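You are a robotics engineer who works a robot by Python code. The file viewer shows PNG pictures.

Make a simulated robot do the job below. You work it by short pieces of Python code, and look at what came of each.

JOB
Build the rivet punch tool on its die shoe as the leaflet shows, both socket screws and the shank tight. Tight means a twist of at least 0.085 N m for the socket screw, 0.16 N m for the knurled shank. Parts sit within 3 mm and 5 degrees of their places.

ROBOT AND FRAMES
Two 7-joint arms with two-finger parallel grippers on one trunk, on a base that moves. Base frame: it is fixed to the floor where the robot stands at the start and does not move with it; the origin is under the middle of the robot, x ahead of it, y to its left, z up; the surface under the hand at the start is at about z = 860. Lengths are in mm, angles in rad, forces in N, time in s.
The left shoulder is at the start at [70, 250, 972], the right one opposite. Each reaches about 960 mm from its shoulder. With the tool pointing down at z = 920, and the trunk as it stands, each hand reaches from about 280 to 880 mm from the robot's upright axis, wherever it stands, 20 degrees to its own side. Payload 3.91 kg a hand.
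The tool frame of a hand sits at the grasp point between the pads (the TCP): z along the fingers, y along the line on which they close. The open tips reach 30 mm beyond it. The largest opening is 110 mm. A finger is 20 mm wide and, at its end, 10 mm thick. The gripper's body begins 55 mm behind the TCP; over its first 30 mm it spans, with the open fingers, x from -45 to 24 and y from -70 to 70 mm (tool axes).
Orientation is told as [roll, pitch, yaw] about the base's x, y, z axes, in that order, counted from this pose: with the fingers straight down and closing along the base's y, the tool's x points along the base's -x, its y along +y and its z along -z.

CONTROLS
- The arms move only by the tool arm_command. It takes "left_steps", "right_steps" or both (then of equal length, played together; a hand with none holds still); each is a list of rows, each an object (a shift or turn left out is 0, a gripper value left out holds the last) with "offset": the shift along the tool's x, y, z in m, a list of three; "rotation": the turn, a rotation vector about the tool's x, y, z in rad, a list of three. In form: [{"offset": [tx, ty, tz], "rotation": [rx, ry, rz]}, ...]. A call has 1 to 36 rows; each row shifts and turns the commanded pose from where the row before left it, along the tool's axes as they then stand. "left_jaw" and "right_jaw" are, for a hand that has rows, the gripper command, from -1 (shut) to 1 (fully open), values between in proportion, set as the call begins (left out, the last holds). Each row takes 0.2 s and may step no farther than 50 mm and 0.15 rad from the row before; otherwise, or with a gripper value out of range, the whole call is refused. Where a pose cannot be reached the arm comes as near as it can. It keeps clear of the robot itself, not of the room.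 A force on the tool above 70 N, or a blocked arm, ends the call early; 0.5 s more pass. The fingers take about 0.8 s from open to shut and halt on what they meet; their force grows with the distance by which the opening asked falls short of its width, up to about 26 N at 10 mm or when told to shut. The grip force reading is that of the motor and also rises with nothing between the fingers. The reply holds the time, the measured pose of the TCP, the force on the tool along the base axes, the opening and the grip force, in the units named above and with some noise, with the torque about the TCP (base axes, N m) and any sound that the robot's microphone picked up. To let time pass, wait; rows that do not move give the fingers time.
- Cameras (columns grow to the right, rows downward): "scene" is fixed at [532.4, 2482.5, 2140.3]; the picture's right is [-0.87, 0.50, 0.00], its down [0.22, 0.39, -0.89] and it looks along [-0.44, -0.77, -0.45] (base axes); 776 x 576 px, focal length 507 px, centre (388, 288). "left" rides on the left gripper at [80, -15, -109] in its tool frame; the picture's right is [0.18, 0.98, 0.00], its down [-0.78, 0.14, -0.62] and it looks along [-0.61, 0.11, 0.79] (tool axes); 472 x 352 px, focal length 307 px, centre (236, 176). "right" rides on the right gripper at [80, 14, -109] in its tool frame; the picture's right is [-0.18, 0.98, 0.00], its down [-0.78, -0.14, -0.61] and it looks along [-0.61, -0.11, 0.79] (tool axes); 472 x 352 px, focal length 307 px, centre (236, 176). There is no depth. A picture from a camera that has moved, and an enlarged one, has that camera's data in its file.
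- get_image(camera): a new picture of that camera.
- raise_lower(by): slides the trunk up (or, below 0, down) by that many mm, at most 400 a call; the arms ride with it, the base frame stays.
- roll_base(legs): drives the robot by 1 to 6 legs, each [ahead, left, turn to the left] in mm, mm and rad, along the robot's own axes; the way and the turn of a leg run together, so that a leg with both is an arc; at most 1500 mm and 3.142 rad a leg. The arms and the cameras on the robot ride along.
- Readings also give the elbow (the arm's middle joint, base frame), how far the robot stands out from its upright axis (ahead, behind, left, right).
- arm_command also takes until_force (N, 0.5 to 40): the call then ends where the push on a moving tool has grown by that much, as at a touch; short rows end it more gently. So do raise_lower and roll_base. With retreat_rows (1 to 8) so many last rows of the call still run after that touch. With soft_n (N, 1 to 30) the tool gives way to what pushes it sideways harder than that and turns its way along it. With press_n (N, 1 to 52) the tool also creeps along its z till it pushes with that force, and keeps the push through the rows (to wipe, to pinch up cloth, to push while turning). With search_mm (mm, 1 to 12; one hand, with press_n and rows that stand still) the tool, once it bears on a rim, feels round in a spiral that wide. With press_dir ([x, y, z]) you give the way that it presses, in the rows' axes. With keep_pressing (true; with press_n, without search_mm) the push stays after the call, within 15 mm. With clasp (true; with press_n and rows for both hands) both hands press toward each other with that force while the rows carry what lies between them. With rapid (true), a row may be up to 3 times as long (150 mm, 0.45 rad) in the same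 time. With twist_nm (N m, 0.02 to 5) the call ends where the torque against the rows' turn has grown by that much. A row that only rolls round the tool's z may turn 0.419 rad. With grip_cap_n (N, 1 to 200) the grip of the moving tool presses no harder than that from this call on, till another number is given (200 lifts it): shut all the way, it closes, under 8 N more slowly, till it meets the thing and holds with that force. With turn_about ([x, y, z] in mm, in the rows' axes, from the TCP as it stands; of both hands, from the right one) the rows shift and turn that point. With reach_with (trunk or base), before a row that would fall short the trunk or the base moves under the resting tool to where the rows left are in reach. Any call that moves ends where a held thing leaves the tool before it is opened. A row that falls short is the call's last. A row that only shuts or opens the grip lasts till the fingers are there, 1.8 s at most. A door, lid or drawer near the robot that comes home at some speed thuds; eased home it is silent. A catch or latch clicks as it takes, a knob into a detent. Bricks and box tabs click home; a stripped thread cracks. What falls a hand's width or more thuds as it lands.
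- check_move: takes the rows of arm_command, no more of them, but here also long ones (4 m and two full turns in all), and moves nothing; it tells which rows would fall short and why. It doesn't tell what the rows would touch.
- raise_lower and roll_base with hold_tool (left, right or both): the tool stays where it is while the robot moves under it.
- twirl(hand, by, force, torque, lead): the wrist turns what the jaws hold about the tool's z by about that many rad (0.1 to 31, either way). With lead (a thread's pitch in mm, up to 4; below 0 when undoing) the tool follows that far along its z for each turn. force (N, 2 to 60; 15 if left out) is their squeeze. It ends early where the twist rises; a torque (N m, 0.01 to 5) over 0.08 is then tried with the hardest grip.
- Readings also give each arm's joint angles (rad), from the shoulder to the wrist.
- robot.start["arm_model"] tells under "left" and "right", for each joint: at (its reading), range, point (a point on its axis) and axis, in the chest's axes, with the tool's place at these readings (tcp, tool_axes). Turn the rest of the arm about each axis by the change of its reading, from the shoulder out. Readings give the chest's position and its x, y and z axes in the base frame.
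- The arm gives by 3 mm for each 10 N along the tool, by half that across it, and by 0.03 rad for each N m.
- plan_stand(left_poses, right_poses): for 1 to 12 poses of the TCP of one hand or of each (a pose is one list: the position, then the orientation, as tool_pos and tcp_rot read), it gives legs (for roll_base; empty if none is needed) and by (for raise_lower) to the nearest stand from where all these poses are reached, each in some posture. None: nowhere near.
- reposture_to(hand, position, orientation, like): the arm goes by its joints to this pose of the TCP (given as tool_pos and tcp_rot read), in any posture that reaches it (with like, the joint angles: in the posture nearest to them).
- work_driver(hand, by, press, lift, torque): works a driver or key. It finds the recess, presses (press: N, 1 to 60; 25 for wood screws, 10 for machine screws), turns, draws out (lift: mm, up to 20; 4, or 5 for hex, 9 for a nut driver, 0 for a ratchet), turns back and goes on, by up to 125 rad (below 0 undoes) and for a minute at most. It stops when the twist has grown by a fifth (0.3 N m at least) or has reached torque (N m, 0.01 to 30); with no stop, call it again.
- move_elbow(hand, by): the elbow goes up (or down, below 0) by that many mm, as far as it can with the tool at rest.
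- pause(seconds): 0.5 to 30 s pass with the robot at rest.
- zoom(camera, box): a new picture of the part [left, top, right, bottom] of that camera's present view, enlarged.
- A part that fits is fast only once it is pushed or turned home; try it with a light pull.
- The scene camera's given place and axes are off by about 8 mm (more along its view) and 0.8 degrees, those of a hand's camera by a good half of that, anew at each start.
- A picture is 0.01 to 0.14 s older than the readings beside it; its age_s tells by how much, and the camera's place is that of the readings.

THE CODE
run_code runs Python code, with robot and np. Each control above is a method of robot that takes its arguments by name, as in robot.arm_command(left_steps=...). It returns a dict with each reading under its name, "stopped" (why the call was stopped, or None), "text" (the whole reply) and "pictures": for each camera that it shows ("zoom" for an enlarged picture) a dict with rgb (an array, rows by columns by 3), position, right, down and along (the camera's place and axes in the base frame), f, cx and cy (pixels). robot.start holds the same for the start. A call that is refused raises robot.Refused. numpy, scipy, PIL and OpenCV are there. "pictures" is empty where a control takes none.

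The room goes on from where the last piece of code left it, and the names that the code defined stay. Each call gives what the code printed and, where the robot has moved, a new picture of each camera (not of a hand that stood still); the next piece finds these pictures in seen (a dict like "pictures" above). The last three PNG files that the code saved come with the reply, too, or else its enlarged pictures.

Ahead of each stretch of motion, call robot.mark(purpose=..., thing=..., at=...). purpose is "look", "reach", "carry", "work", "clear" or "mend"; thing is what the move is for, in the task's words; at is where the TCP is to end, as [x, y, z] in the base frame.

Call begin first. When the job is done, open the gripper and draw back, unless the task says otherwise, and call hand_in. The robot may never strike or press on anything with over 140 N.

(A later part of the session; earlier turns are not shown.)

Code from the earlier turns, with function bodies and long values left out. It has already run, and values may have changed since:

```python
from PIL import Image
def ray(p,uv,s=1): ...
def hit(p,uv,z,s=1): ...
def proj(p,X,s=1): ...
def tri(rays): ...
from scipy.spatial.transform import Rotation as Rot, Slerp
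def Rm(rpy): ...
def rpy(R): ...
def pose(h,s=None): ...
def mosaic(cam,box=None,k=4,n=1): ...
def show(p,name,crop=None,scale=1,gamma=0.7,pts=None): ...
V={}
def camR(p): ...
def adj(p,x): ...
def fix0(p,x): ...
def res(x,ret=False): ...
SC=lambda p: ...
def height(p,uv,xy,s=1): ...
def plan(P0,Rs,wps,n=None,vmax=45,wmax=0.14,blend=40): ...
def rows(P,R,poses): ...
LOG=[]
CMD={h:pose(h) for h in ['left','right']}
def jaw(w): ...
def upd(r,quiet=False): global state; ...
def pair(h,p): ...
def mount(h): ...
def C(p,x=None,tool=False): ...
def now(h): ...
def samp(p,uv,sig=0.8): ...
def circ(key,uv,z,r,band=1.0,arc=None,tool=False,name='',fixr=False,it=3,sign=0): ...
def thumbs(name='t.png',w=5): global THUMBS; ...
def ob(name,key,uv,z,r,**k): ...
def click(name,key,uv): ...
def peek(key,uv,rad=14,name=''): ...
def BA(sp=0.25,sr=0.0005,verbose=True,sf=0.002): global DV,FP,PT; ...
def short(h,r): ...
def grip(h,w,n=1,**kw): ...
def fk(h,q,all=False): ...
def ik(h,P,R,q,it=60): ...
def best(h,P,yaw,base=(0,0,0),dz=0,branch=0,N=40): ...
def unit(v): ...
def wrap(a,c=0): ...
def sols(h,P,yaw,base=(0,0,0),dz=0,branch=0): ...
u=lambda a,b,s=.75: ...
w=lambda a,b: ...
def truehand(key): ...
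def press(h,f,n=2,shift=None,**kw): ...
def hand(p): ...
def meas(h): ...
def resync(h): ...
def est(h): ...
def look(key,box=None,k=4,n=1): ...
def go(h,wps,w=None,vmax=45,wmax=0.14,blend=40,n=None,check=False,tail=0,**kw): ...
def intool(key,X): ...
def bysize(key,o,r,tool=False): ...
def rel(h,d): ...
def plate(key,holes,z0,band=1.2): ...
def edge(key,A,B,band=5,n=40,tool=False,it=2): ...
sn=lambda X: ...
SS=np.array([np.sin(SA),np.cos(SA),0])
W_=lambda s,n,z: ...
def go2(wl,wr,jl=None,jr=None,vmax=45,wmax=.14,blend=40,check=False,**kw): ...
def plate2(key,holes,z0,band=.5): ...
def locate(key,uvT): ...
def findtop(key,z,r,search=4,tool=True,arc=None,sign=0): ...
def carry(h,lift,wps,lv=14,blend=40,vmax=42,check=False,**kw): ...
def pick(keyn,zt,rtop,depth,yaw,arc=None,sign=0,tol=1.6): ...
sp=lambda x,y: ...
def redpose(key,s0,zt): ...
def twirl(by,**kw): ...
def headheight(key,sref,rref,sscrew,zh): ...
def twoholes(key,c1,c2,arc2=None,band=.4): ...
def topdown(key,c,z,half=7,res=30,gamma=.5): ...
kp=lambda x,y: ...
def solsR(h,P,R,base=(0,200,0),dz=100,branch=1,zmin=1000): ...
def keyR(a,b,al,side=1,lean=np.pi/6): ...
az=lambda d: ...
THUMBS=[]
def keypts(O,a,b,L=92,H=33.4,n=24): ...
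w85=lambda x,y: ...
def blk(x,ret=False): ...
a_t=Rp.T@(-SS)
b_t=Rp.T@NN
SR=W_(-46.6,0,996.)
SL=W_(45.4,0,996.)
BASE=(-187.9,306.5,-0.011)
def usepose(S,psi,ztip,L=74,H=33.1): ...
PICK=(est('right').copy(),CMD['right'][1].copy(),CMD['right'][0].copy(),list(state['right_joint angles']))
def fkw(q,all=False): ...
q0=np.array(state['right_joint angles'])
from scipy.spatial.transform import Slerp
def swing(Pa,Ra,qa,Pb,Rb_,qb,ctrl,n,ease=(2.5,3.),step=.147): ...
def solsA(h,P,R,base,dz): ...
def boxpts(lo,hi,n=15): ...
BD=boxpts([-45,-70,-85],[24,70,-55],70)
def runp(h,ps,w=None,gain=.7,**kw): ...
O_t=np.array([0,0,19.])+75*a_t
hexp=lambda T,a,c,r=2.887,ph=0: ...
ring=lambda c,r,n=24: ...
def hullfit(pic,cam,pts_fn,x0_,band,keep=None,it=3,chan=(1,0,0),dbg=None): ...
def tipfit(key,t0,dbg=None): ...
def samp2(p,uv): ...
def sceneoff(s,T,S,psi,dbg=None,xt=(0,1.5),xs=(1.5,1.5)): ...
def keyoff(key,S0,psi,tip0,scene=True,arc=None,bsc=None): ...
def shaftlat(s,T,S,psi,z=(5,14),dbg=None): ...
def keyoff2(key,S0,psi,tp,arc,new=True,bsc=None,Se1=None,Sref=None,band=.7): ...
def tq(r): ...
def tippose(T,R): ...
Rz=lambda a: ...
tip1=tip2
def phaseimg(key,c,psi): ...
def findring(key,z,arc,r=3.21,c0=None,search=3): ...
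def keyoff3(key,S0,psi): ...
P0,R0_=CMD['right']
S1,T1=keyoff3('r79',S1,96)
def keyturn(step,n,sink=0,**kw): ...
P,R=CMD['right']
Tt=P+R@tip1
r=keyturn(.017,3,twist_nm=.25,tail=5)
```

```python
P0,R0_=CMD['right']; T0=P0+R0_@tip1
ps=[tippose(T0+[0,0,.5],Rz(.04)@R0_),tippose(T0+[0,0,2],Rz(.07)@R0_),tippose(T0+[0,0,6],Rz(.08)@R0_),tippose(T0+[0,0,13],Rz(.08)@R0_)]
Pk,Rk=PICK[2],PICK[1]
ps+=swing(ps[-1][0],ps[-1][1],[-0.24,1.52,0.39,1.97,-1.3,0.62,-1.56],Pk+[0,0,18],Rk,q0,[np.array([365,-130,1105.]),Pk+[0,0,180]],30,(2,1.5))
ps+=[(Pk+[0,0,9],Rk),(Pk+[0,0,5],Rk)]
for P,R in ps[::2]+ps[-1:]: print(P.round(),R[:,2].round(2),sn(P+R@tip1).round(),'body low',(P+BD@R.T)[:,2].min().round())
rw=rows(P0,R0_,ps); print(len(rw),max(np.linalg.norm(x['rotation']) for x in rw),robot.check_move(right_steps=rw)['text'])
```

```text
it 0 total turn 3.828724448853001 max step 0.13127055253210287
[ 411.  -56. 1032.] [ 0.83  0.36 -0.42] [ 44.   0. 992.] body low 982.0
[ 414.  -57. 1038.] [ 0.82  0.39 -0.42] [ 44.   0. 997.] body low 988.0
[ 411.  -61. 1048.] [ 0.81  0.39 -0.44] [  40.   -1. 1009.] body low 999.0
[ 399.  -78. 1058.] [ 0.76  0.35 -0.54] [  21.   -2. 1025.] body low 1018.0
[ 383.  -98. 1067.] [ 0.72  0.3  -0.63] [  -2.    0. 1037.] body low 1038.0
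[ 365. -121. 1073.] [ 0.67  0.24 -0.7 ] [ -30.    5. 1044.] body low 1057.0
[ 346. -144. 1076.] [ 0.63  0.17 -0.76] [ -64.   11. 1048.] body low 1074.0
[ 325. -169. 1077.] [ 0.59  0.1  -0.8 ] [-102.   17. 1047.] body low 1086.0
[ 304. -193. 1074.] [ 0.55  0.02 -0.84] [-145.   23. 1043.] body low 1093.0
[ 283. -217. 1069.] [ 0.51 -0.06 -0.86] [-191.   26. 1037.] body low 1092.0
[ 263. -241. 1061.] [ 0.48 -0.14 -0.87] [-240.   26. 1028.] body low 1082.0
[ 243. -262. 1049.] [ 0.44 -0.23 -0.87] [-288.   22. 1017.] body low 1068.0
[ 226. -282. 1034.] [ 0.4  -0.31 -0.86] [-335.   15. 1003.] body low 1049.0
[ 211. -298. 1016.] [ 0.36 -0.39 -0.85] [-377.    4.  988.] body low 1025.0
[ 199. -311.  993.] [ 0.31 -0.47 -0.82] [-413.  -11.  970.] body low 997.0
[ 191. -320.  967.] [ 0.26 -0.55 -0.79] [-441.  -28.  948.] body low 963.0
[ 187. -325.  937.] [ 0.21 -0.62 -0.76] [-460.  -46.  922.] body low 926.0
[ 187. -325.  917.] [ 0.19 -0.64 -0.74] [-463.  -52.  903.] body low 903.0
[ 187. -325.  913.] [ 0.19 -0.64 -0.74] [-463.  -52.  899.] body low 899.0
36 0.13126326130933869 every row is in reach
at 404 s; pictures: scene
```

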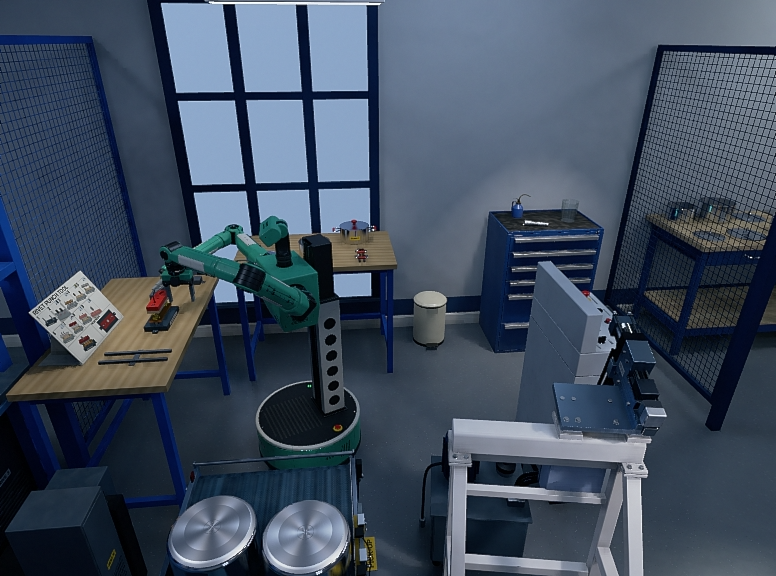

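```python
Pk=PICK[0]+1.5*SS
ps=ps[:4]+swing(ps[3][0],ps[3][1],[-0.24,1.52,0.39,1.97,-1.3,0.62,-1.56],Pk+[0,0,22],Rk,q0,[np.array([365,-130,1105.]),Pk+[0,0,180]],30,(2,1.5))+[(Pk+[0,0,15],Rk),(Pk+[0,0,12],Rk)]
robot.mark(purpose='carry',thing='hex key back to its block',at=Pk.round(1).tolist())
r=runp('right',ps)
p=look('r82',[120,0,340,220],5,1)
# the block's corners as seen at the pick, to compare
cs=np.array([hit(C('r63'),np.array(u_,float),891.6) for u_ in ([320,619],[652,547],[222,30])])
show(p,'a.png',gamma=.5,pts=[proj(C('r82',tool=True),keypts(O_t,a_t,b_t,91.4,33.1)),proj(C('r82'),np.r_[np.linspace(cs[0],cs[1],30),np.linspace(cs[0],cs[2],30)])])
```

```text
it 0 total turn 3.828724448853001 max step 0.13127055253210287
t 411.4 right pos [187.1, -326.2, 923.7] F [0.1, -0.2, 0.4] M [0.01, 0.02, 0.02] w 3.9 g 26.3 stopped: None
    meas [ 187.24 -325.96  923.33] est [ 186.95 -325.74  922.59] rot err [0.001 0.01  0.005] q [-0.641, 1.203, 0.826, 2.243, -2.482, 1.869, 2.286]
at 411 s; pictures: scene, right, a.png
```

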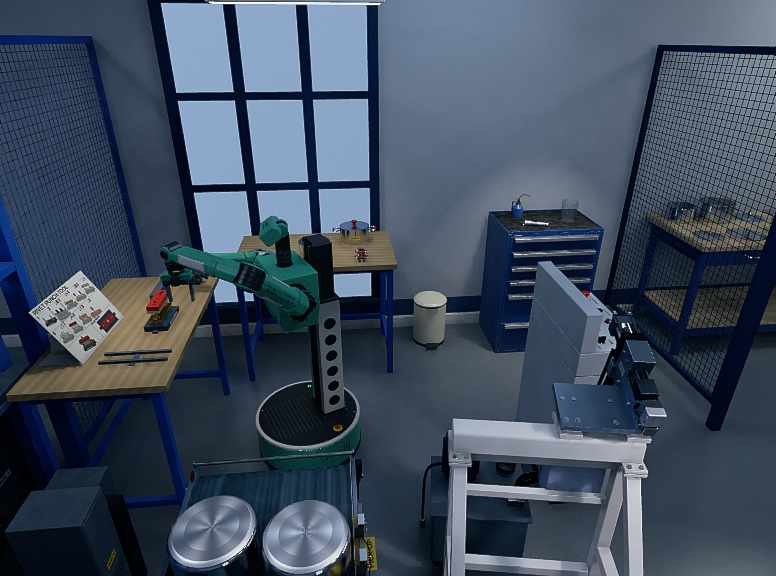

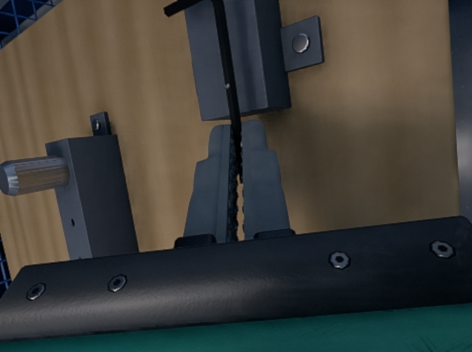

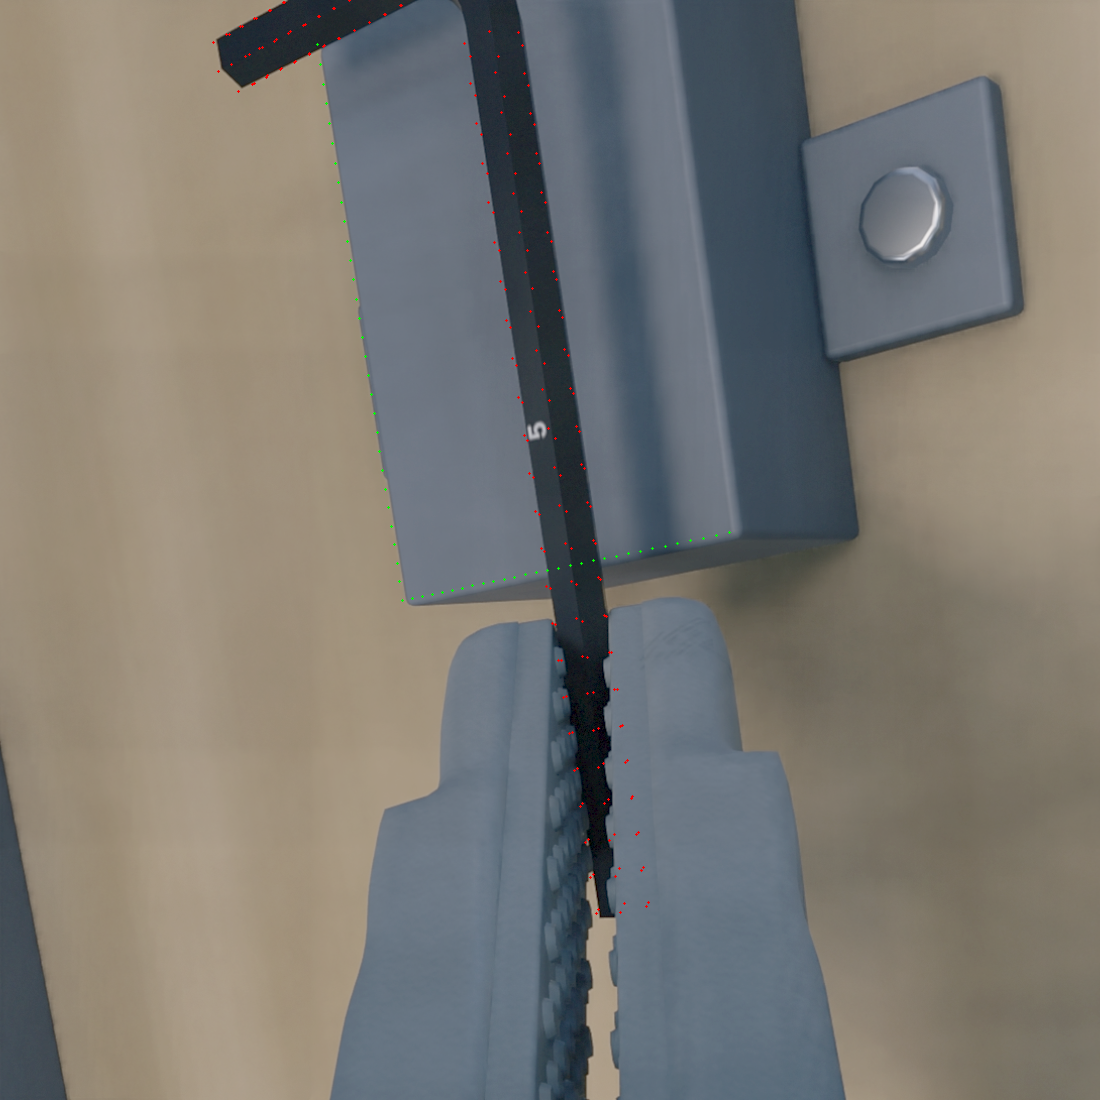

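```python
P0,R0_=CMD['right']; D=PICK[0]+.7*SS-est('right'); print(D)
r=runp('right',[(P0+[D[0],D[1],-z],R0_) for z in (4,8.5,11.5,13,14,15)],gain=.25,until_force=2.)
p=look('r83',[120,0,340,220],5,1)
show(p,'a.png',gamma=.5,pts=[proj(C('r83',tool=True),keypts(O_t,a_t,b_t,91.4,33.1)),np.array([[320,619],[652,547],[222,30]])])
```

```text
[ -0.991  -0.237 -13.724]
t 413.1 right pos [184.3, -326.5, 908.6] F [-1.3, 0.2, 1.1] M [-0.01, -0.04, -0.02] w 3.9 g 25.9 stopped: None
    meas [ 184.45 -326.48  909.12] est [ 185.58 -326.11  907.97] rot err [0.    0.01  0.006] q [-0.653, 1.182, 0.805, 2.244, -2.508, 1.845, 2.292]
at 413 s; pictures: scene, right, a.png
```

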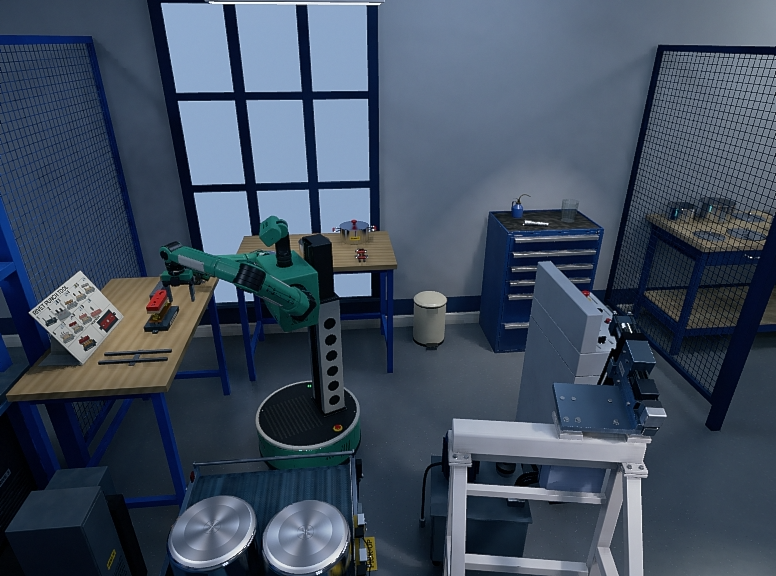

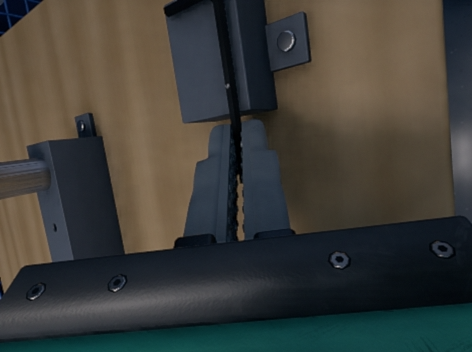

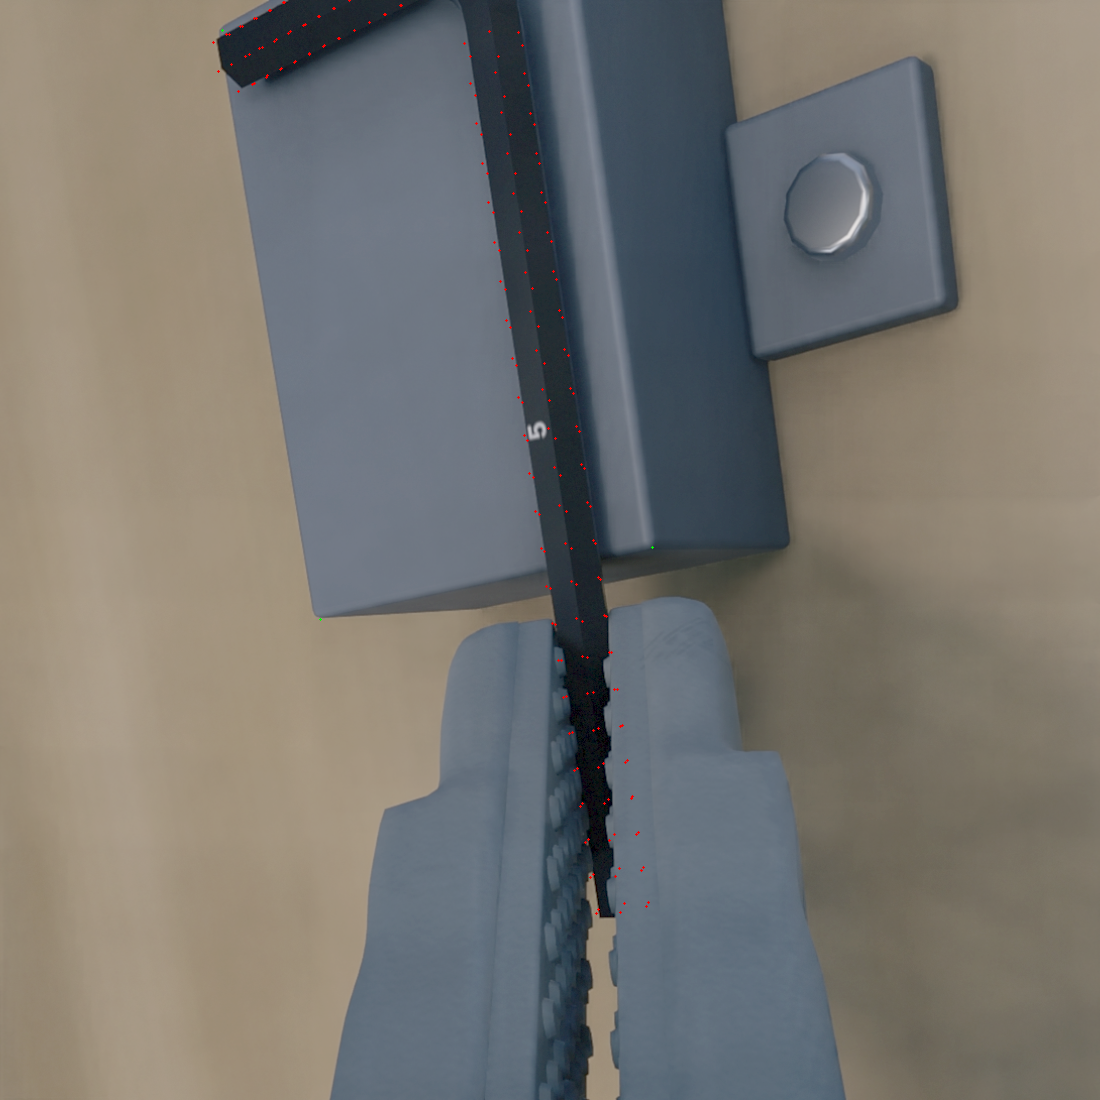

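```python
for i,L in enumerate(LOG):
    t=L.get('text','')
    if 'stroke' in t or 'rolled' in t:
        print(i,LOG[i-1]['clock'],L['clock'],LOG[i-1].get('right_joint angles'),L.get('right_joint angles'),L.get('right_tcp_rot'),L.get('right_tool_pos'),L.get('right_width'),[l for l in t.split('\n') if 'stroke' in l or 'rolled' in l])
SH=np.array([359,-414,949.5]); HC=W_(-.5,0,990)
for y in (-5.4,-4.8,-4.2,-3.55,-3.0,-2.5,-1.983):
    print(y,solsR('right',SH+[0,0,5],Rm([0,0,y]),BASE,100,0)[:2],solsR('right',SH+[0,0,5],Rm([0,0,y]),BASE,100,1)[:2],solsR('right',HC+[0,0,50],Rm([0,0,y]),BASE,100,1)[:2])
p=look('r84',[0,100,130,260],6,1); show(p,'a.png',gamma=.5)
for k in V:
    if k[0] in 'lr' and k[1:].isdigit():
        try:
            c=C(k); uv=proj(c,SH); h_,w_=V[k]['rgb'].shape[:2]
            if 0<uv[0]<w_ and 0<uv[1]<h_ and (SH-c['position'])@c['along']>0: print(k,uv.round(),np.linalg.norm(SH-c['position']).round())
        except Exception as e: pass
```

```text
69 159.4 174.9 [-0.668, 2.457, 0.935, 2.149, -0.984, 1.262, -0.01] [-0.73, 2.429, 1.011, 2.149, -1.023, 1.316, 0.054] [0.0, -0.007, -2.011] [442.4, 25.0, 1023.1] 16.9 ['fingers rolled: 6.301', 'strokes: 4']
70 174.9 216.5 [-0.73, 2.429, 1.011, 2.149, -1.023, 1.316, 0.054] [-0.677, 2.457, 0.941, 2.143, -0.979, 1.272, 0.182] [-0.01, -0.014, -2.181] [442.2, 24.7, 1022.7] 16.2 ['fingers rolled: 19.007', 'strokes: 8']
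72 217.3 233.3 [-0.724, 2.426, 1.0, 2.159, -1.028, 1.299, 0.218] [-0.759, 2.416, 1.038, 2.154, -1.047, 1.326, -0.286] [0.003, -0.005, -1.654] [443.1, 26.4, 1019.1] 15.9 ['fingers rolled: 2.443', 'strokes: 4', 'stopped: it turns too hard, or the strokes slip, at about 0.12 N m']
79 246.8 269.4 [-0.799, 2.096, 1.134, 2.279, -1.136, 1.525, -0.017] [-0.463, 2.244, 0.719, 2.278, -1.019, 1.299, -0.124] [-0.002, 0.001, -1.997] [406.5, -57.4, 1018.8] 16.7 ['fingers rolled: 6.301', 'strokes: 5']
80 269.4 343.3 [-0.463, 2.244, 0.719, 2.278, -1.019, 1.299, -0.124] [-0.506, 2.22, 0.775, 2.276, -1.04, 1.337, -1.241] [-0.007, 0.0, -0.86] [406.2, -57.1, 1018.4] 36.0 ['fingers rolled: 21.712', 'strokes: 13', 'stopped: it turns too hard, or the strokes slip, at about 0.10 N m']
-5.4 (0.42, array([ 2.1 ,  1.26, -2.14,  1.11, -1.4 ,  1.59,  2.05])) (0.47, array([-0.68,  2.08,  0.25,  1.11, -0.98,  1.34,  1.96])) (0.16, array([-0.82,  2.39,  0.86,  1.58, -1.04,  1.44,  2.85]))
-4.8 (0.42, array([ 2.1 ,  1.26, -2.14,  1.11, -1.4 ,  1.59,  1.45])) (0.47, array([-0.68,  2.08,  0.25,  1.11, -0.98,  1.34,  1.36])) (0.22, array([-0.93,  2.34,  1.04,  1.58, -1.14,  1.53,  2.29]))
-4.2 (0.42, array([ 2.1 ,  1.26, -2.14,  1.11, -1.4 ,  1.59,  0.85])) (0.47, array([-0.68,  2.08,  0.25,  1.11, -0.98,  1.34,  0.76])) (0.22, array([-0.93,  2.34,  1.04,  1.58, -1.14,  1.53,  1.69]))
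-3.55 (0.42, array([ 2.1 ,  1.26, -2.14,  1.11, -1.4 ,  1.59,  0.2 ])) (0.47, array([-0.68,  2.08,  0.25,  1.11, -0.98,  1.34,  0.11])) (0.22, array([-0.93,  2.34,  1.04,  1.58, -1.14,  1.53,  1.04]))
-3.0 (0.42, array([ 2.1 ,  1.26, -2.14,  1.11, -1.4 ,  1.59, -0.35])) (0.47, array([-0.68,  2.08,  0.25,  1.11, -0.98,  1.34, -0.44])) (0.22, array([-0.93,  2.34,  1.04,  1.58, -1.14,  1.53,  0.49]))
-2.5 (0.42, array([ 2.1 ,  1.26, -2.14,  1.11, -1.4 ,  1.59, -0.85])) (0.47, array([-0.68,  2.08,  0.25,  1.11, -0.98,  1.34, -0.94])) (0.22, array([-0.93,  2.34,  1.04,  1.58, -1.14,  1.53, -0.01]))
-1.983 (0.42, array([ 2.1 ,  1.26, -2.14,  1.11, -1.4 ,  1.59, -1.36])) (0.47, array([-0.68,  2.08,  0.25,  1.11, -0.98,  1.34, -1.46])) (0.22, array([-0.93,  2.34,  1.04,  1.58, -1.14,  1.53, -0.52]))
r0 [841.  79.] 425.0
r11 [1400.    3.] 325.0
at 413 s; pictures: a.png
```

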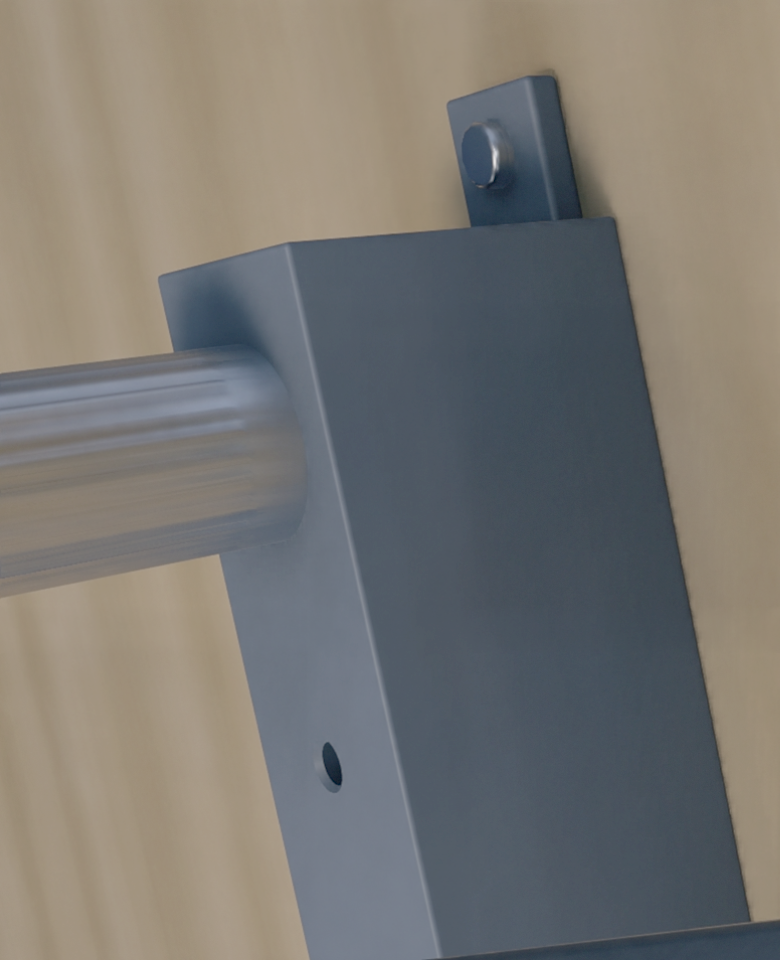

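```python
P0,R0_=CMD['right']; YS=-4.1
ps=[(P0,R0_)]*2+[(P0-R0_[:,2]*d,R0_) for d in (7,20)]
Pa=ps[-1][0]; Pb=np.r_[SH[:2],1003]; sl=Slerp([0,1],Rot.from_matrix([R0_,Rm([0,0,YS])])); n=13
i=np.arange(n); w=np.minimum(1,np.minimum((i+1)/1.5,(n-i)/3)); 
for t in np.cumsum(w)/w.sum():
    t=min(t,1); ps.append(((1-t)**3*Pa+3*t*(1-t)**2*(Pa-R0_[:,2]*45+[0,0,50])+3*t*t*(1-t)*(Pb+[-50,30,25])+t**3*Pb,sl(t).as_matrix()))
for P,R in ps: print(sn(P).round(),sn(P+30*R[:,2]).round())
rw=rows(P0,R0_,ps); t=robot.check_move(right_steps=rw+[{'offset':[0,0,.06]}])['text']; print(max(np.linalg.norm(x['rotation']) for x in rw),t)
assert 'every row' in t and max(np.linalg.norm(x['rotation']) for x in rw)<.15
robot.mark(purpose='clear',thing='hex key',at=Pa.round(1).tolist())
r=grip('right',26)
robot.mark(purpose='reach',thing='knurled shank',at=[359,-414,945])
r=runp('right',ps[2:])
p=look('r85',[130,0,340,200],5,2); show(p,'a.png',gamma=.6,pts=[proj(C('r85'),ring(SH,11.1))])
```

```text
[-380.  -94.  906.] [-395.  -82.  884.]
[-380.  -94.  906.] [-395.  -82.  884.]
[-376.  -97.  911.] [-392.  -85.  889.]
[-369. -103.  921.] [-385.  -90.  898.]
[-366. -105.  934.] [-380.  -92.  911.]
[-363. -101.  953.] [-376.  -88.  929.]
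[-362.  -91.  969.] [-373.  -79.  944.]
[-363.  -76.  982.] [-372.  -64.  956.]
[-365.  -57.  993.] [-373.  -46.  966.]
[-368.  -34. 1001.] [-375.  -25.  974.]
[-372.  -10. 1007.] [-377.   -2.  979.]
[-377.   15. 1011.] [-380.   22.  982.]
[-381.   39. 1012.] [-384.   45.  983.]
[-385.   62. 1011.] [-387.   66.  982.]
[-389.   83. 1008.] [-389.   85.  978.]
[-390.   95. 1005.] [-391.   96.  975.]
[-391.  100. 1003.] [-391.  100.  973.]
0.11664718701710576 every row is in reach
t 413.7 right pos [184.8, -326.6, 907.3] F [0.1, -1.1, 0.4] M [-0.02, -0.03, 0.0] w 26.0 g 0.1 stopped: None
t 417.3 right pos [360.1, -413.6, 1005.5] F [0.0, 0.5, -0.2] M [0.0, 0.01, 0.02] w 26.0 g 0.1 stopped: None
    meas [ 359.41 -414.43 1004.72] est [ 359.38 -414.48 1004.84] rot err [0.004 0.005 0.005] q [-0.827, 1.911, 0.833, 1.101, -1.356, 1.655, 0.742]
at 417 s; pictures: scene, right, a.png
```

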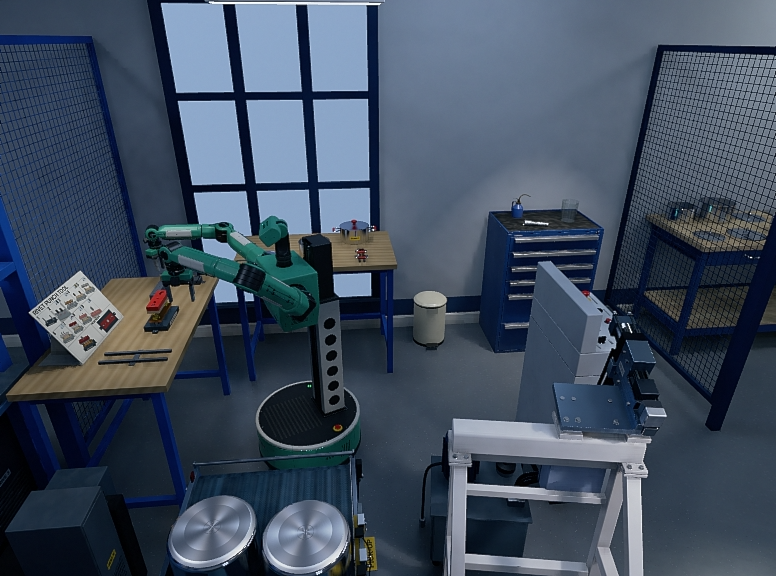

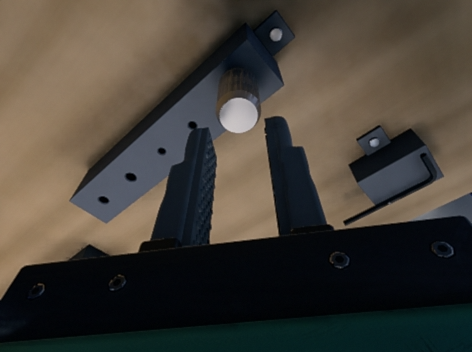

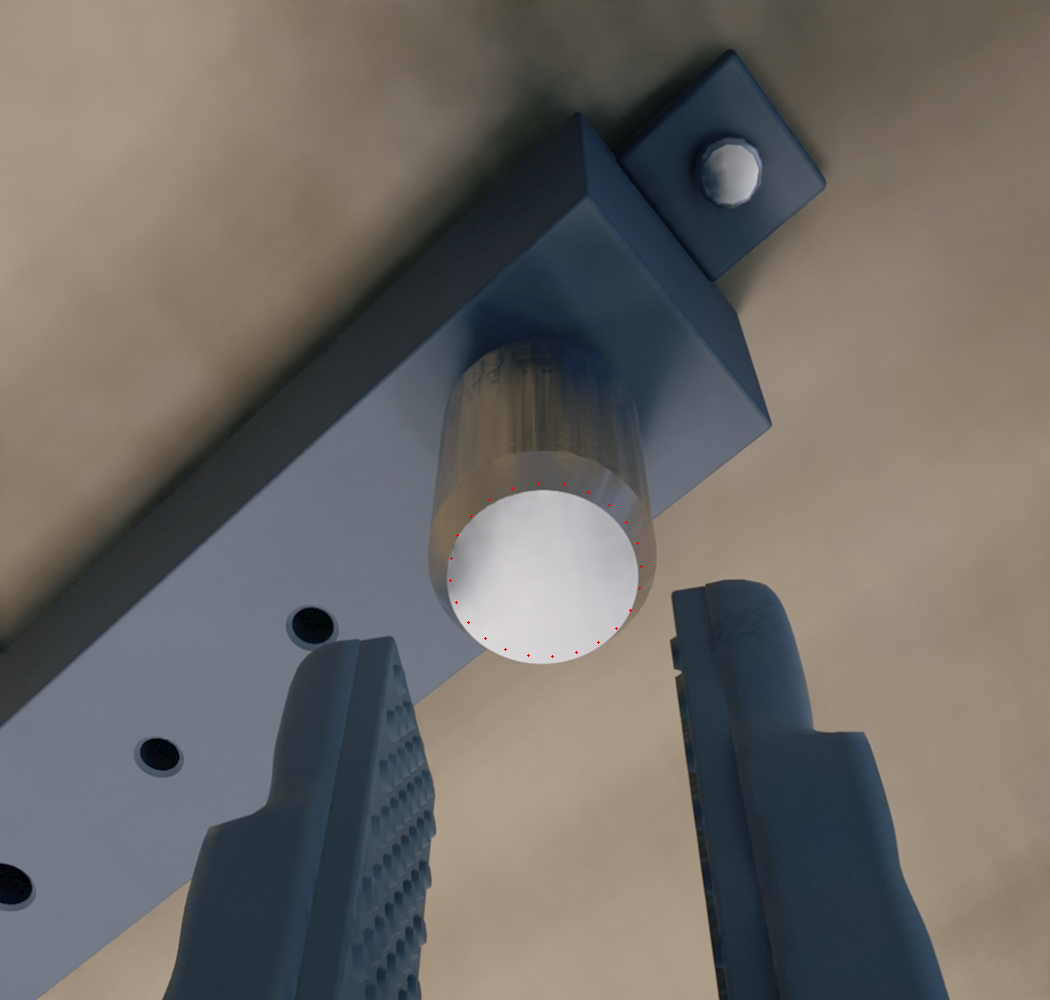

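```python
o=circ('r85',[543,577],949.5,11.1,band=.8,name='shank',sign=-1); print(bysize('r85',o,11.1),intool('r85',o['c']))
SHc=o['c']; o85=o
Rc=Rot.from_rotvec([-.004,-.005,0]).as_matrix()@Rm([0,0,YS]); P0,R0_=CMD['right']; D=np.r_[SHc[:2],945.5]-est('right')
r=runp('right',[(P0+D*[g,g,f],Rc) for f,g in ((.08,.5),(.25,1),(.55,1),(.8,1),(.95,1),(1,1))],w=42,gain=.25)
p=look('r86',[130,60,340,260],5,2); o=findtop('r86',est('right')[2]-949.5,11.1,sign=-1); thumbs(); show(p,'a.png',gamma=.6)
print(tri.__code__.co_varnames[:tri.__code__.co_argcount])
```

```text
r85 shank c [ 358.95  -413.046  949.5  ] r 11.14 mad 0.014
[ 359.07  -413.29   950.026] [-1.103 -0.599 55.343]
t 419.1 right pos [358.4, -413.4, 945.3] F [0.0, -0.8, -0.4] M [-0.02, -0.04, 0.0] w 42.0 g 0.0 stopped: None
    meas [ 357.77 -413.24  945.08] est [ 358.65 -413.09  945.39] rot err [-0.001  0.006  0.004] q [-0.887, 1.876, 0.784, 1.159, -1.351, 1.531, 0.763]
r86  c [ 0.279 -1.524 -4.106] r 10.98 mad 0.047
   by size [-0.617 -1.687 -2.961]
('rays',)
at 419 s; pictures: scene, right, t.png, a.png
```

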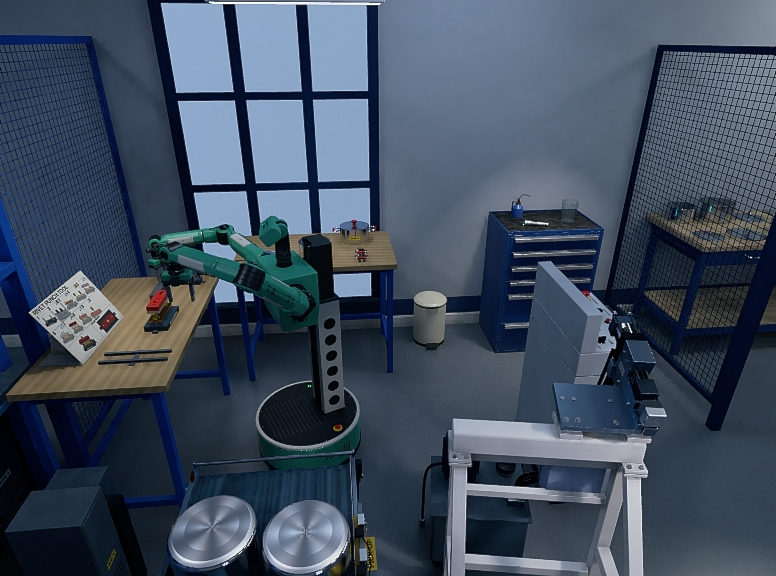

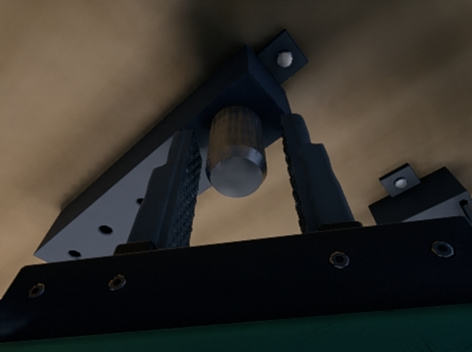

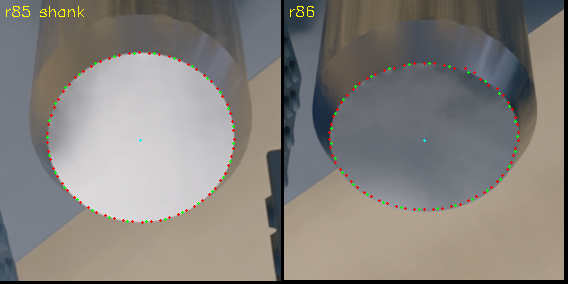

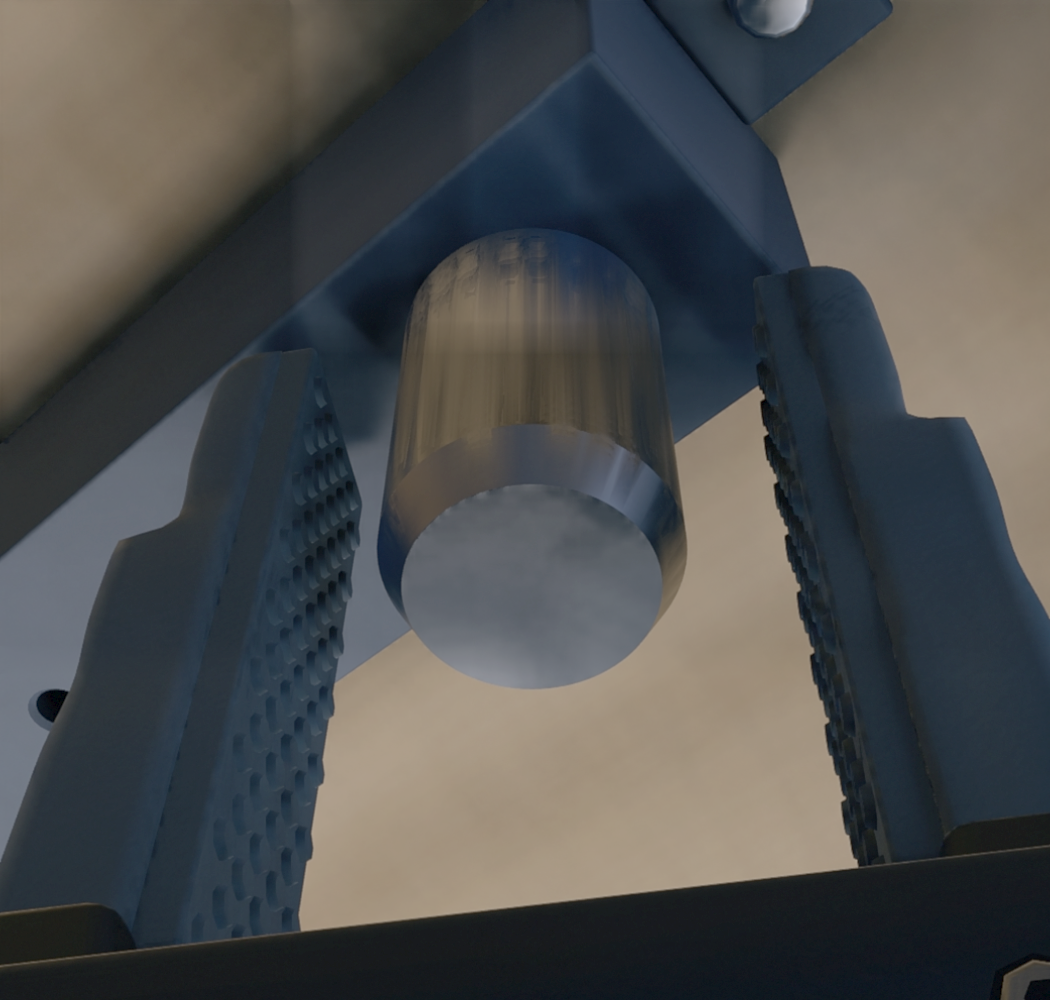

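```python
P0,R0_=CMD['right']
r=runp('right',[(P0+R0_@[0,-1.4,0],R0_)],gain=.25)
r=grip('right',0,n=2)
p=look('r87',[130,60,340,260],5,2); o=findtop('r87',-4.1,11.14,sign=0); thumbs(); show(p,'a.png',gamma=.6,pts=[proj(C('r87',tool=True),np.r_[ring(o['c']+[0,0,41.9],13,48),ring(o['c']+[0,0,6],13,48)])])
```

```text
t 419.6 right pos [359.5, -412.5, 945.4] F [-0.3, -0.2, -0.4] M [0.0, 0.01, 0.05] w 42.0 g 0.1 stopped: None
    meas [ 359.79 -413.01  945.06] est [ 359.8  -412.47  945.31] rot err [-0.     0.006  0.004] q [-0.887, 1.88, 0.784, 1.157, -1.349, 1.531, 0.763]
t 420.4 right pos [359.7, -412.6, 944.4] F [-0.4, 0.4, -0.1] M [-0.02, -0.01, -0.01] w 26.5 g 25.8 stopped: None
r87  c [-0.782 -0.18  -4.1  ] r 11.15 mad 0.012
   by size [-0.731 -0.172 -4.165]
at 420 s; pictures: scene, right, t.png, a.png
```

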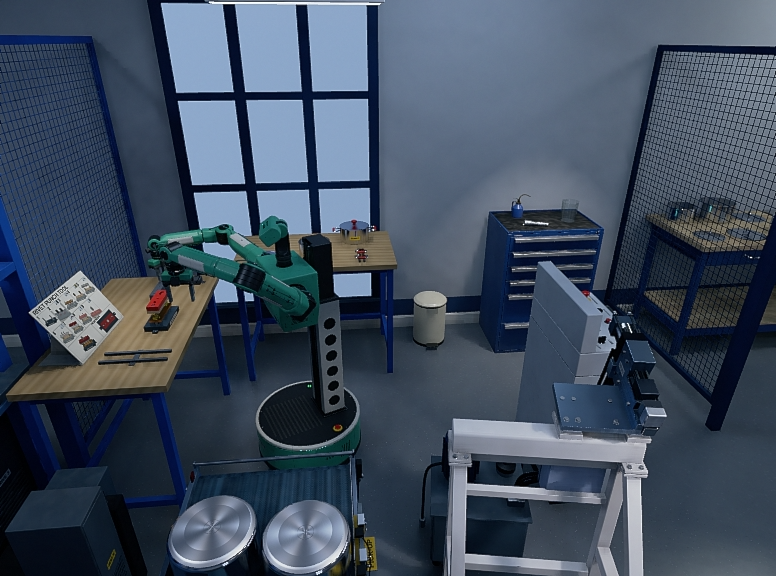

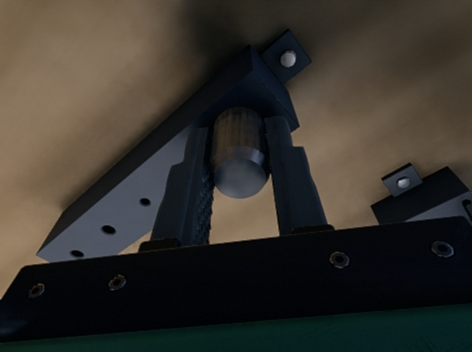

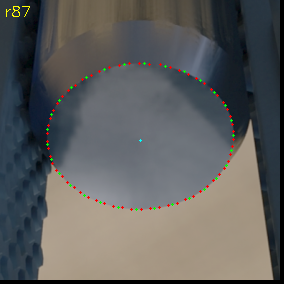

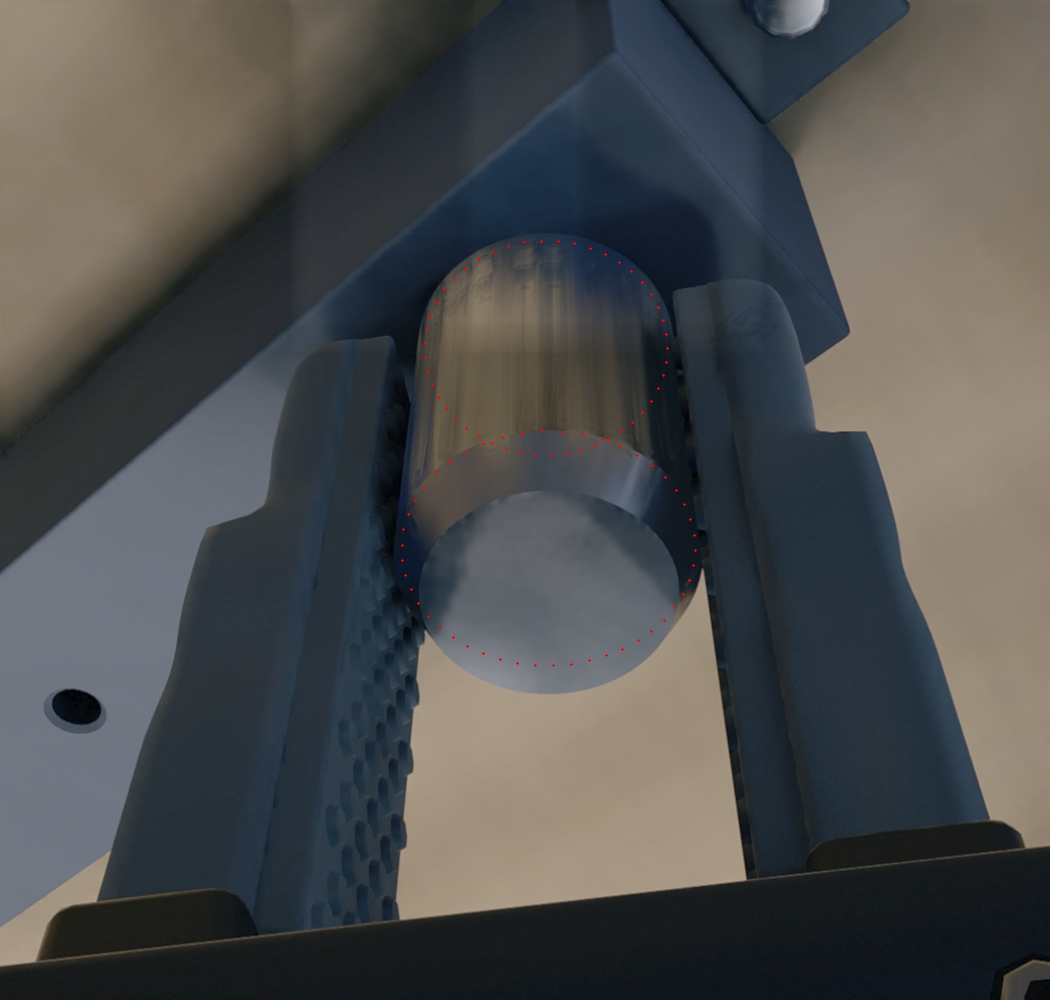

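```python
SHT=o['c'].copy(); YD=-2.8
robot.mark(purpose='carry',thing='knurled shank',at=[423.7,-16,1034])
r=carry('right',32,[([366,-385,1060],-3.95),([405,-150,1095],-3.2),([423.5,-16.5,1068],YD)],lv=12,blend=60,vmax=40)
p=look('r88',[100,0,380,220],5,2); o=findtop('r88',-4.1,11.14,sign=0)
show(p,'a.png',gamma=.6,scale=.8,pts=[proj(C('r88',tool=True),ring(o['c']+[0,0,41.9],13.75,48)),proj(C('r88'),np.r_[ring(HC,6.335),ring(SL,3.2),ring(SR,3.2)])])
BSS=[144,278,174,306]; V['s88']=mosaic('scene',BSS,6,5); show(V['s88'],'b.png',scale=5,gamma=.6)
```

```text
t 424.6 right pos [424.0, -16.4, 1066.9] F [-0.4, -0.3, -1.8] M [-0.03, -0.02, -0.02] w 26.5 g 26.4 stopped: None
    meas [ 424.2   -15.86 1067.54] est [ 423.99  -16.05 1067.68] [-0.006 -0.005 -2.796] q [-0.871, 2.34, 1.026, 1.569, -1.101, 1.571, 0.288]
r88  c [-0.816 -0.18  -4.1  ] r 11.15 mad 0.022
   by size [-0.753 -0.17  -4.18 ]
at 425 s; pictures: scene, right, a.png, b.png
```

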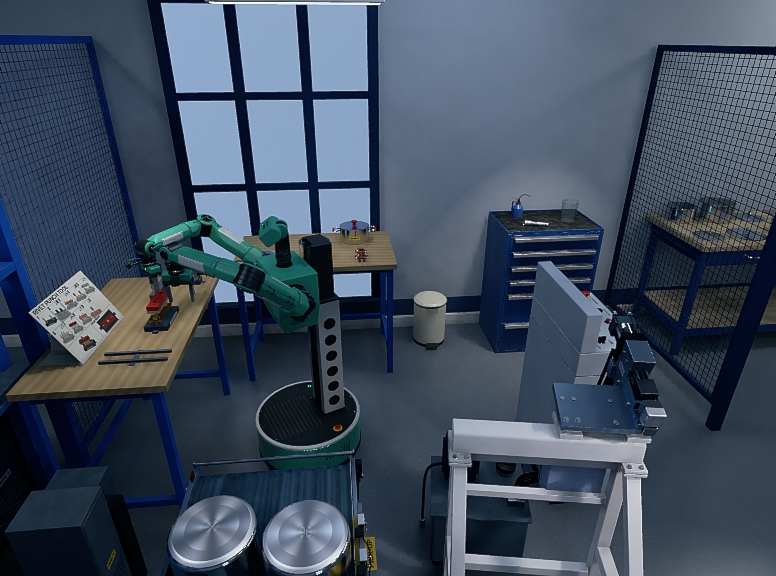

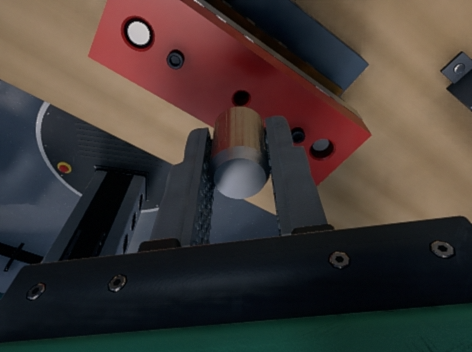

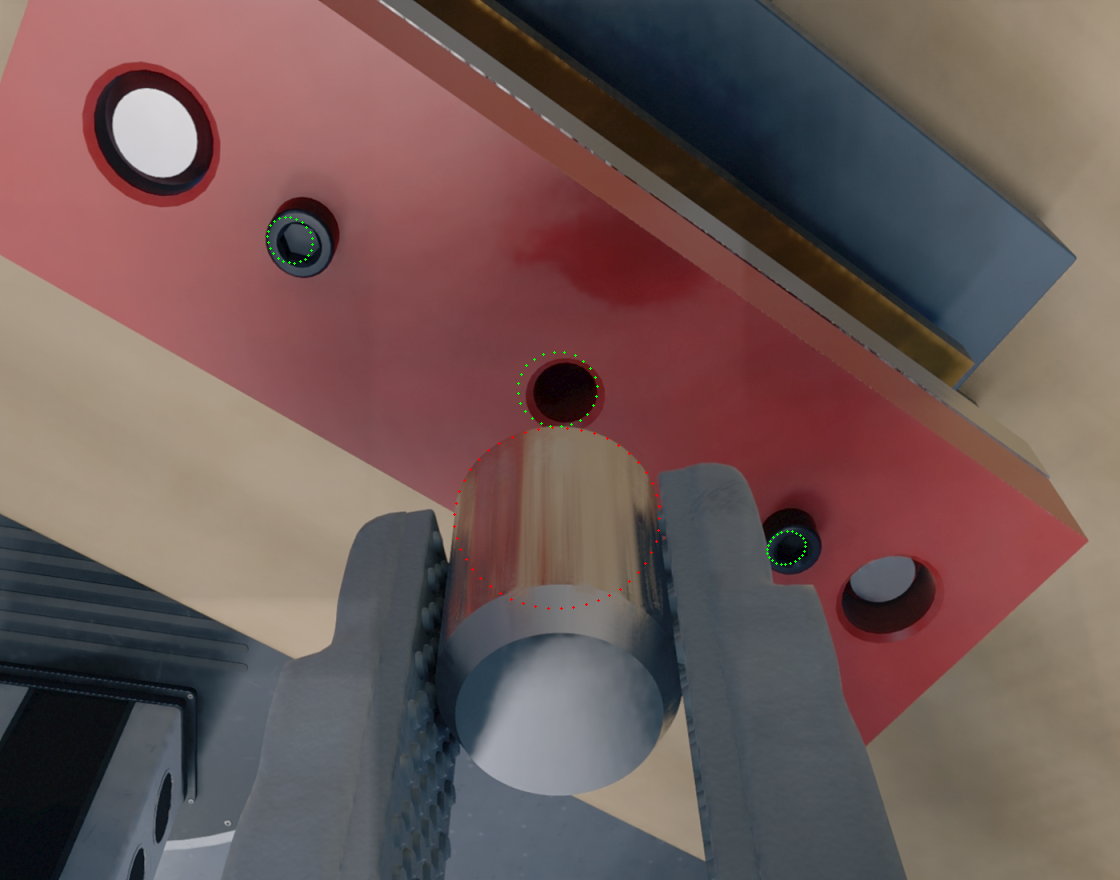

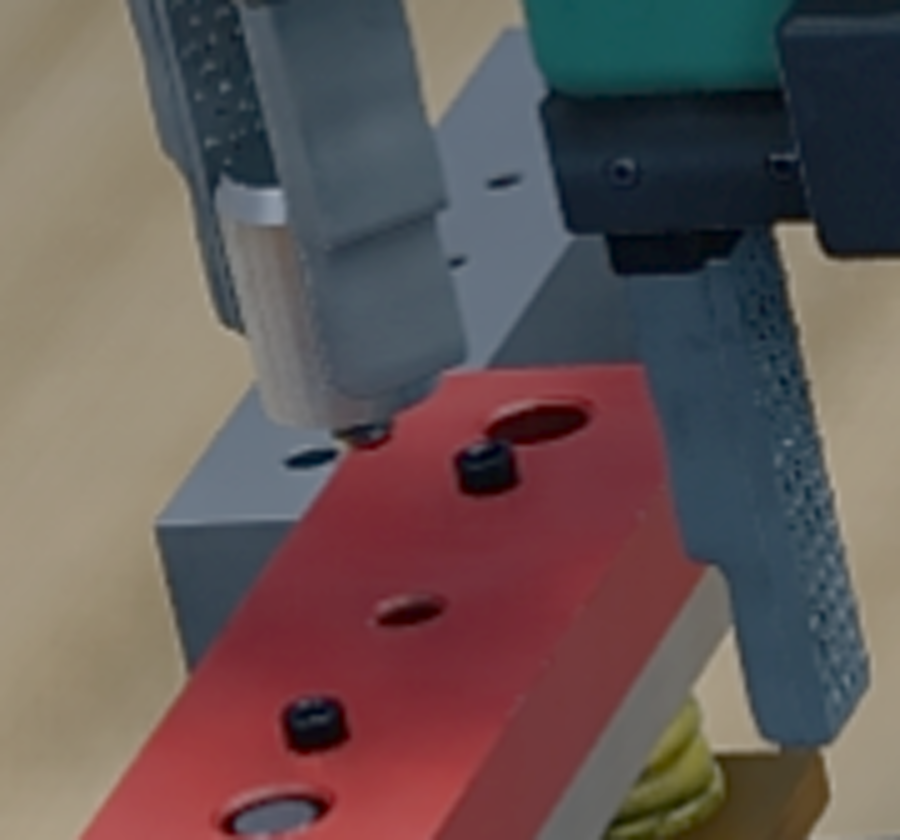

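```python
THUMBS.clear()
oh=circ('r88',np.array([565,395])/.8,990,6.335,band=.6,arc=(50,310),name='hole')
ol=circ('r88',np.array([299,243])/.8,996,3.21,band=.5,name='Lscrew',sign=1)
op=circ('r88',np.array([151,134])/.8,990,9.6,band=.8,name='Lpost'); oq=circ('r88',np.array([889,598])/.8,990,9.6,band=.8,name='Rpost',arc=(-120,120))
orr=circ('r88',np.array([792,548])/.8,996,3.21,band=.5,name='Rscrew',sign=1)
thumbs()
for o_ in (oh,ol,orr,op,oq): print(sn(o_['c']).round(2))
print(bysize('r88',oh,6.335),intool('r88',oh['c']))
P,R=hand(V['r88']); q=SC(V['s88']); ax=lambda z:P+R@np.array([-.8,-.18,z])
show(V['s88'],'b.png',scale=5,gamma=.6,pts=[proj(q,np.r_[ring(ax(37.8),13.75,40),ring(ax(45.8),5)]),proj(q,np.r_[ring(oh['c'],6.335),ring(ol['c'],5)])])
Image.fromarray(phaseimg('r88',ol['c'],86)).save('a.png')
```

```text
r88 hole c [423.093 -17.325 990.   ] r 6.33 mad 0.013
r88 Lscrew c [441.905  24.752 996.   ] r 3.22 mad 0.010
r88 Lpost c [451.276  46.745 990.   ] r 9.50 mad 0.014
r88 Rpost c [394.917 -81.366 990.   ] r 9.51 mad 0.017
r88 Rscrew c [405.422 -58.513 996.   ] r 3.30 mad 0.115
[ -2.08  -0.19 990.  ]
[ 44.01   0.17 996.  ]
[-46.89   0.14 996.  ]
[ 67.92  -0.06 990.  ]
[-72.04  -0.32 990.  ]
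[422.971 -17.349 989.726] [-0.891  1.342 77.678]
at 425 s; pictures: t.png, b.png, a.png
```

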